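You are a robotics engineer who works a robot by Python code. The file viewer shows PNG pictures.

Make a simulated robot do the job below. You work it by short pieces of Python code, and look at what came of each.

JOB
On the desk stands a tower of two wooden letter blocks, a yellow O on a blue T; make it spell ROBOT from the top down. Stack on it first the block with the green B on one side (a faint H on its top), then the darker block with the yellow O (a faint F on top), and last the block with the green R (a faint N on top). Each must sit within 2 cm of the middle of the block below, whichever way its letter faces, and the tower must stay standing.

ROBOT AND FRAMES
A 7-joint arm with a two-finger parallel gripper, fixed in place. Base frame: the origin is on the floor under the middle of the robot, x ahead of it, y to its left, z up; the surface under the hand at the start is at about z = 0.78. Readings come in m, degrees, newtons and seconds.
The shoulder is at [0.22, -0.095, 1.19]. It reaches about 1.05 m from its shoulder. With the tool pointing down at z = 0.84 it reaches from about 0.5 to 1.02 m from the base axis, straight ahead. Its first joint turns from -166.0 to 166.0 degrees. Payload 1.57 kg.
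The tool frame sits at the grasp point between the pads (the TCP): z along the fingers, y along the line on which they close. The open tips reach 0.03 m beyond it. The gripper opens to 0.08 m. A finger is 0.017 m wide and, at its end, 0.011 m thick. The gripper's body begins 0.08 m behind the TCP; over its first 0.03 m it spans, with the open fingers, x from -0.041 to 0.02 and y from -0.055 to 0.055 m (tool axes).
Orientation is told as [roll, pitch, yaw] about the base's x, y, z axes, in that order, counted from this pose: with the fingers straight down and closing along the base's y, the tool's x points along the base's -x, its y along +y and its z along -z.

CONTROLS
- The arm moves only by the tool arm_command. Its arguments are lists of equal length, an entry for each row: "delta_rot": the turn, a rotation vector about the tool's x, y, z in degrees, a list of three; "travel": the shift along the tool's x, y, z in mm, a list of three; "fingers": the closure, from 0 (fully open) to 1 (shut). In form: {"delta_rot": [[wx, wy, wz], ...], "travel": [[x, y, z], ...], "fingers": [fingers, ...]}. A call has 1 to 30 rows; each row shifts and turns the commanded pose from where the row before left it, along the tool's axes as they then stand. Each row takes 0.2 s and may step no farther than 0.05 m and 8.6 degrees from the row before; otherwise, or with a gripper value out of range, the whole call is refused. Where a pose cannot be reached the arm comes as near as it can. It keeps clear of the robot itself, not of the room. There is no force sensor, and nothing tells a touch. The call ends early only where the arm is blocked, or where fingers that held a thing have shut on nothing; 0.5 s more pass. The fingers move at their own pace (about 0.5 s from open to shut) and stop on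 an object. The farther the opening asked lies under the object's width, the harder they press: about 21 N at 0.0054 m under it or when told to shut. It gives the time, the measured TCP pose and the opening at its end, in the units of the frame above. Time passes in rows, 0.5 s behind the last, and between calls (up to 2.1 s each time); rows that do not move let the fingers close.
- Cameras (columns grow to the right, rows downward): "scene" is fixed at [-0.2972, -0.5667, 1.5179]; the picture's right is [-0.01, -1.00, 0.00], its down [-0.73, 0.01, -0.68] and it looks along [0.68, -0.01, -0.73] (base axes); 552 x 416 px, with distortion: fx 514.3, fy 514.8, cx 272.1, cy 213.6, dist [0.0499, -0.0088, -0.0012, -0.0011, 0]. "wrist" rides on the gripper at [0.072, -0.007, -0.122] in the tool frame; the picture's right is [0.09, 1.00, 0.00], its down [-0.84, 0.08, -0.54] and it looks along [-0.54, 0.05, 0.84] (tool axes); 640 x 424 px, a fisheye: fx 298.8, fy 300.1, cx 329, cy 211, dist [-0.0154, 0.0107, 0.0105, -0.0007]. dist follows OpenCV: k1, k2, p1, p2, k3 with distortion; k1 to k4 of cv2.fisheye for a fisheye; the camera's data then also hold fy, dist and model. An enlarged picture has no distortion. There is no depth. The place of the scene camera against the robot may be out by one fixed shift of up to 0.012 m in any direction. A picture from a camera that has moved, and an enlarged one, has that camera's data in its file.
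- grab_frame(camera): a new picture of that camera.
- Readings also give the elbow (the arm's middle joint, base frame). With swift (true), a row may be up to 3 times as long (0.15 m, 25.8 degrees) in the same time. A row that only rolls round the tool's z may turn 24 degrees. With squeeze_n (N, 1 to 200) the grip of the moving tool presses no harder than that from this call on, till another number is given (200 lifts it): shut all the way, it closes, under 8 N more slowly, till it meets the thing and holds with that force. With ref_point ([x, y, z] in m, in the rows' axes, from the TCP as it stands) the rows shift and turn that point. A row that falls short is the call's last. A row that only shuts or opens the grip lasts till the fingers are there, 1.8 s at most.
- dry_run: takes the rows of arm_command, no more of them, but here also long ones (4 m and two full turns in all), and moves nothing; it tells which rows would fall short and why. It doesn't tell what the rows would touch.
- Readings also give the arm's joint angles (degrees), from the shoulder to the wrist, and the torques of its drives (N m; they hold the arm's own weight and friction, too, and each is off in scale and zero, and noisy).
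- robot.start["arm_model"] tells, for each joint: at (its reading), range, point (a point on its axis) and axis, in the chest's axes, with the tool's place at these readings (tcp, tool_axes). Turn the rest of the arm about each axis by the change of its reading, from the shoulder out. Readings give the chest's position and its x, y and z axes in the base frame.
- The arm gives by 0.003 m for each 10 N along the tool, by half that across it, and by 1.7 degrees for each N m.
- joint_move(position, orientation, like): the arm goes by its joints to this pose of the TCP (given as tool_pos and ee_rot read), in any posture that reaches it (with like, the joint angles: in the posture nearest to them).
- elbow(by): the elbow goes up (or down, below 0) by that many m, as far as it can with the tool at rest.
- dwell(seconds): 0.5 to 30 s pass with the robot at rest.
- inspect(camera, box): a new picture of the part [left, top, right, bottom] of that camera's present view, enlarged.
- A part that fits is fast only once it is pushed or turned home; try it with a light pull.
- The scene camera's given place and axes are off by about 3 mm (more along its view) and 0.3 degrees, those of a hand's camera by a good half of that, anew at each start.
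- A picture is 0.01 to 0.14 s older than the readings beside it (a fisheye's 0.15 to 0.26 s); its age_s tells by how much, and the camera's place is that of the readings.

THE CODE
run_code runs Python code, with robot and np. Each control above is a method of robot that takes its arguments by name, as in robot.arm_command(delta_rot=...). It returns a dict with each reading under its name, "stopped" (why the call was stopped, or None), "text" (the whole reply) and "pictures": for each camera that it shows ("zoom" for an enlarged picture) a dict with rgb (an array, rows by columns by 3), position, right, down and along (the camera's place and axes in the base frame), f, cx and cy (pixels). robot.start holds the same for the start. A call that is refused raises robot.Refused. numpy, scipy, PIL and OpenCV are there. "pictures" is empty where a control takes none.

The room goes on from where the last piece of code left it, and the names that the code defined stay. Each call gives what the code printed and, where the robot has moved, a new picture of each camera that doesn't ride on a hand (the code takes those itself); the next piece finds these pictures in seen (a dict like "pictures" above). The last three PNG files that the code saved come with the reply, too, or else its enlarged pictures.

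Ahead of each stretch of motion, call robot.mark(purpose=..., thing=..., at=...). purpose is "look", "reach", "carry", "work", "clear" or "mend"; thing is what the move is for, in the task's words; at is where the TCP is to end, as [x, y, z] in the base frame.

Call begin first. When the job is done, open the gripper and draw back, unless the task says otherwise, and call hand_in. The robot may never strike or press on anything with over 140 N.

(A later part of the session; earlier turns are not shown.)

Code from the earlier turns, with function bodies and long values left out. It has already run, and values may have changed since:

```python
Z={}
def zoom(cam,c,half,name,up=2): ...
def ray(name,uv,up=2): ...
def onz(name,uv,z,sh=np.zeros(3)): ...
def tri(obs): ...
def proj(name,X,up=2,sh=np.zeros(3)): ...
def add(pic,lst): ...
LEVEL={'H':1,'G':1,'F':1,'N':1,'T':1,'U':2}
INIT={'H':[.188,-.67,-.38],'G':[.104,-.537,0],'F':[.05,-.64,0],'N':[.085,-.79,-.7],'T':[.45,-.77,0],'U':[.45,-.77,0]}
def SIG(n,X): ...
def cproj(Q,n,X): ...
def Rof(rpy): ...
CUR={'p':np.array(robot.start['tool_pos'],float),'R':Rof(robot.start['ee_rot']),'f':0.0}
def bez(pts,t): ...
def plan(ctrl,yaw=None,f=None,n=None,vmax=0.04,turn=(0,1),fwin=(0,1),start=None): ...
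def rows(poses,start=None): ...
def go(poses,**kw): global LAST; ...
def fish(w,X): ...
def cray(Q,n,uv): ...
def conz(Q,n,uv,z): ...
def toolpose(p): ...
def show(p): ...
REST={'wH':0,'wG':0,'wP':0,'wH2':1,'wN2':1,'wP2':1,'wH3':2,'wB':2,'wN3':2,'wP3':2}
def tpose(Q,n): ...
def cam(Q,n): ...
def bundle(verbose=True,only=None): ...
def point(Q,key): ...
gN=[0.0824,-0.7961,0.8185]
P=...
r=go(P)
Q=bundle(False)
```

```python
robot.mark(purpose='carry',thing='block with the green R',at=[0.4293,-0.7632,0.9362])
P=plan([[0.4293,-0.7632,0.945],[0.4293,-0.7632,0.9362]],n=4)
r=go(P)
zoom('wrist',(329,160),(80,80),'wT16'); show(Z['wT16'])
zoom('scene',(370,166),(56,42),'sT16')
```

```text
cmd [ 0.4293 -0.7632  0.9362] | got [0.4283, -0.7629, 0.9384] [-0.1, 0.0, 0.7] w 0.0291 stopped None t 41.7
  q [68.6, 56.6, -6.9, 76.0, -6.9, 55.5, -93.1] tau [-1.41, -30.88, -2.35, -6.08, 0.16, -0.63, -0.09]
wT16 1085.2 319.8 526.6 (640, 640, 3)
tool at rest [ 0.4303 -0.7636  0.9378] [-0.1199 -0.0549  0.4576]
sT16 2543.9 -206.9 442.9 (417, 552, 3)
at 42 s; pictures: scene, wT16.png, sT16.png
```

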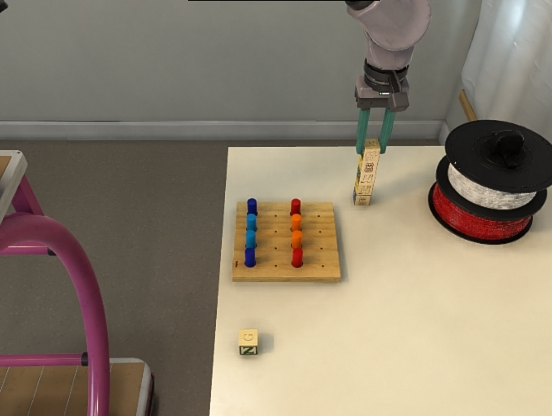

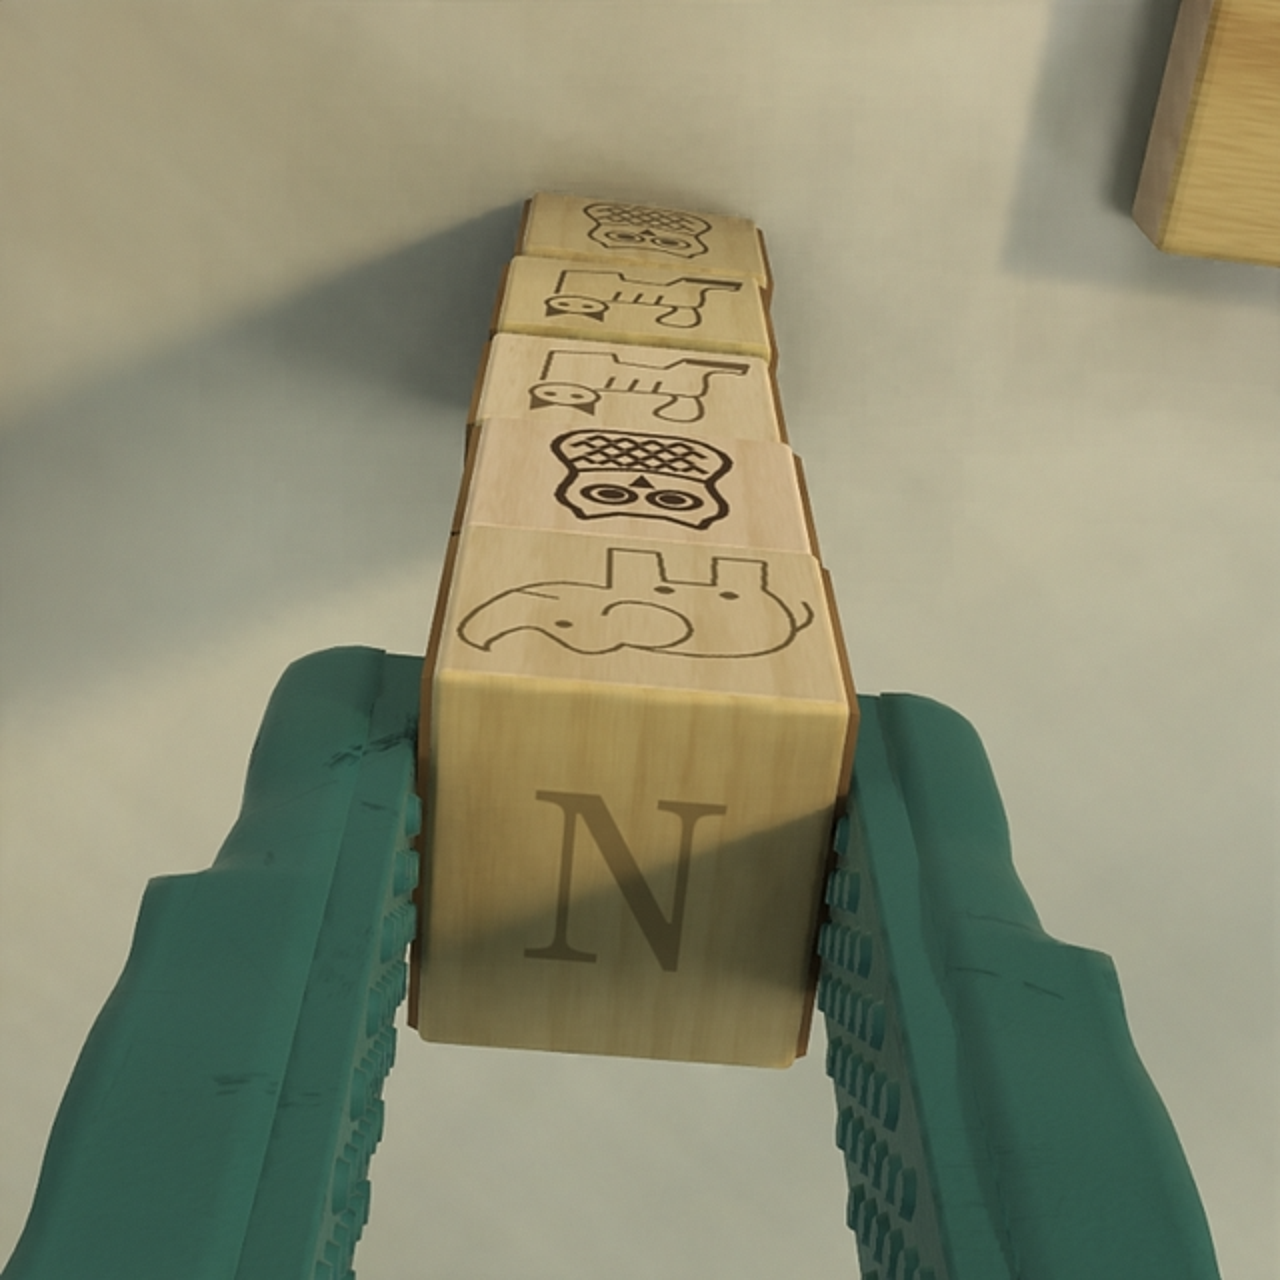

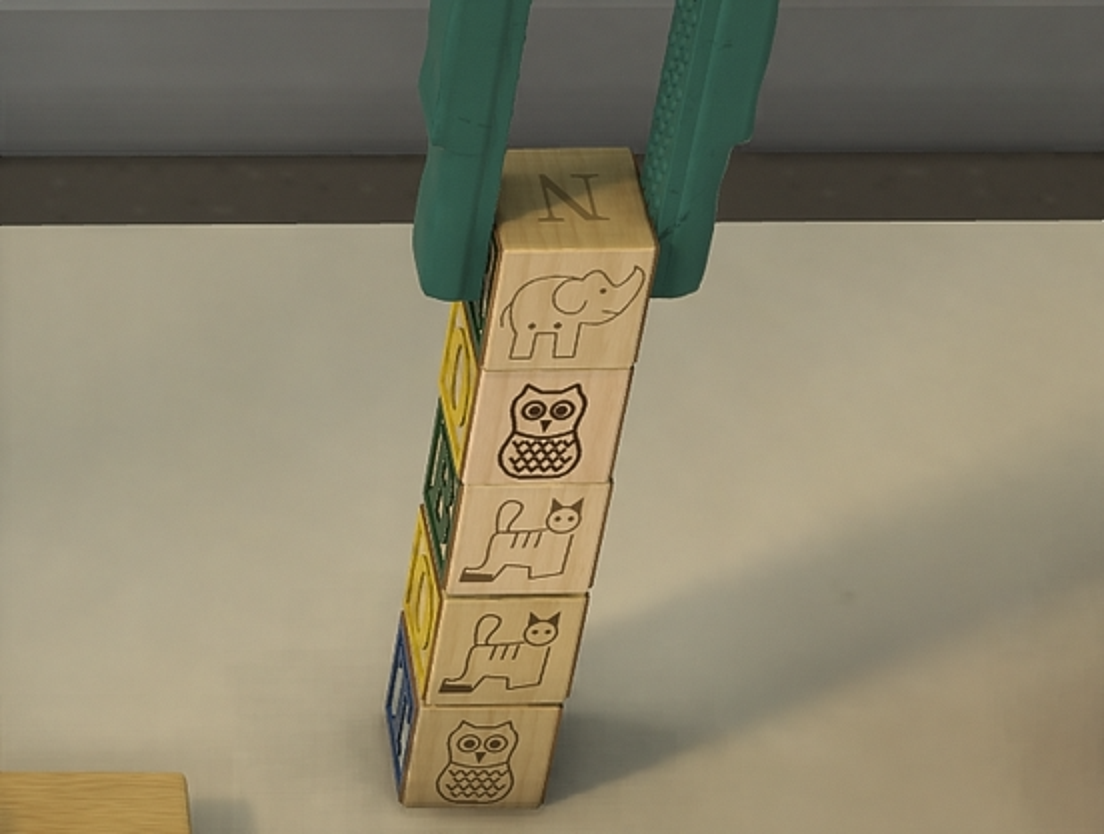

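```python
end=[0.41,-0.71,1.06]
robot.mark(purpose='clear',thing='block with the green R',at=end)
o=dict(CUR,f=0.0)
P=[o]+plan([[0.4293,-0.7632,1.0],[0.4293,-0.7632,1.03],end],n=8,start=o)
r=go(P)
zoom('scene',(370,166),(56,42),'sT17')
w=robot.grab_frame(camera='wrist')['pictures']['wrist']
zoom('wrist',fish(w,[0.43,-0.7635,0.87]),(75,75),'wT17')
```

```text
cmd [ 0.41 -0.71  1.06] | got [0.4096, -0.7084, 1.0619] [-0.1, 0.0, 0.8] w 0.0803 stopped None t 44.5
  q [67.7, 40.5, -7.8, 87.9, -9.9, 60.6, -94.5] tau [-1.35, -27.43, -2.58, -7.1, 0.15, -0.49, -0.07]
sT17 2543.9 -206.9 442.9 (417, 552, 3)
wT17 1042.6 538.0 695.7 (640, 640, 3)
at 45 s; pictures: scene, sT17.png, wT17.png
```

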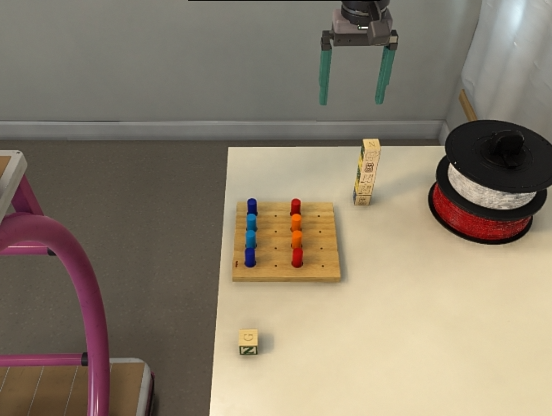

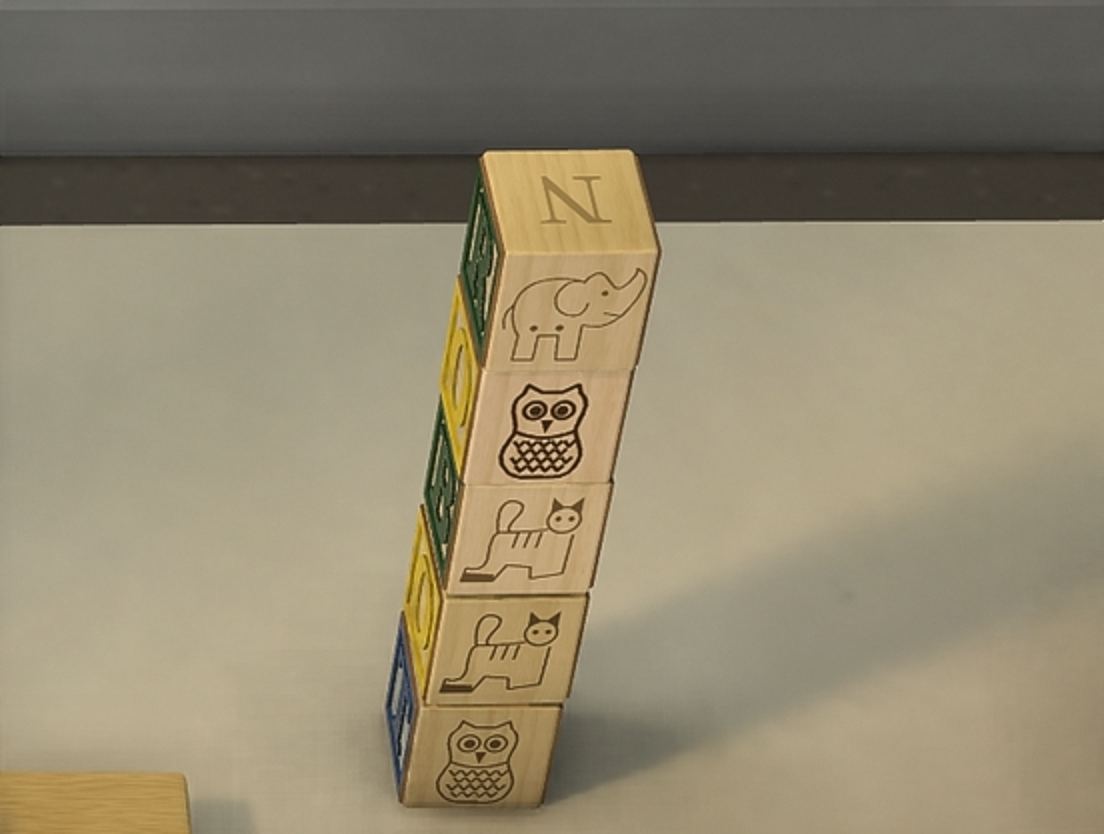

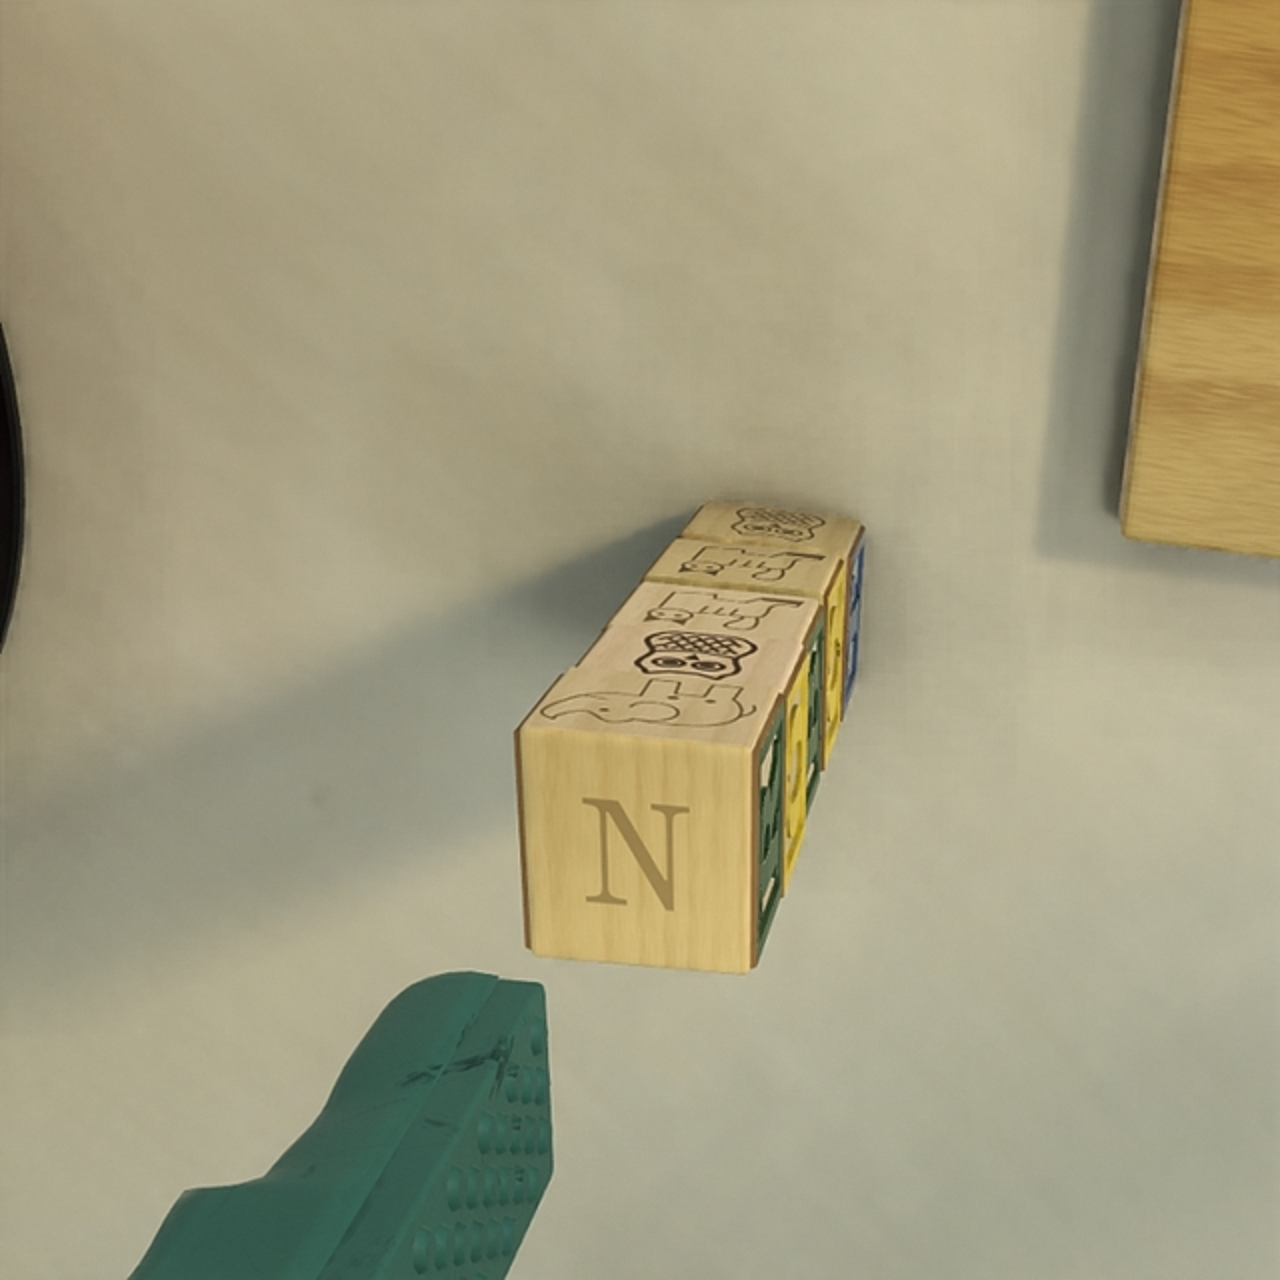

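Request:
hand_in()

```text
Handed in.
```

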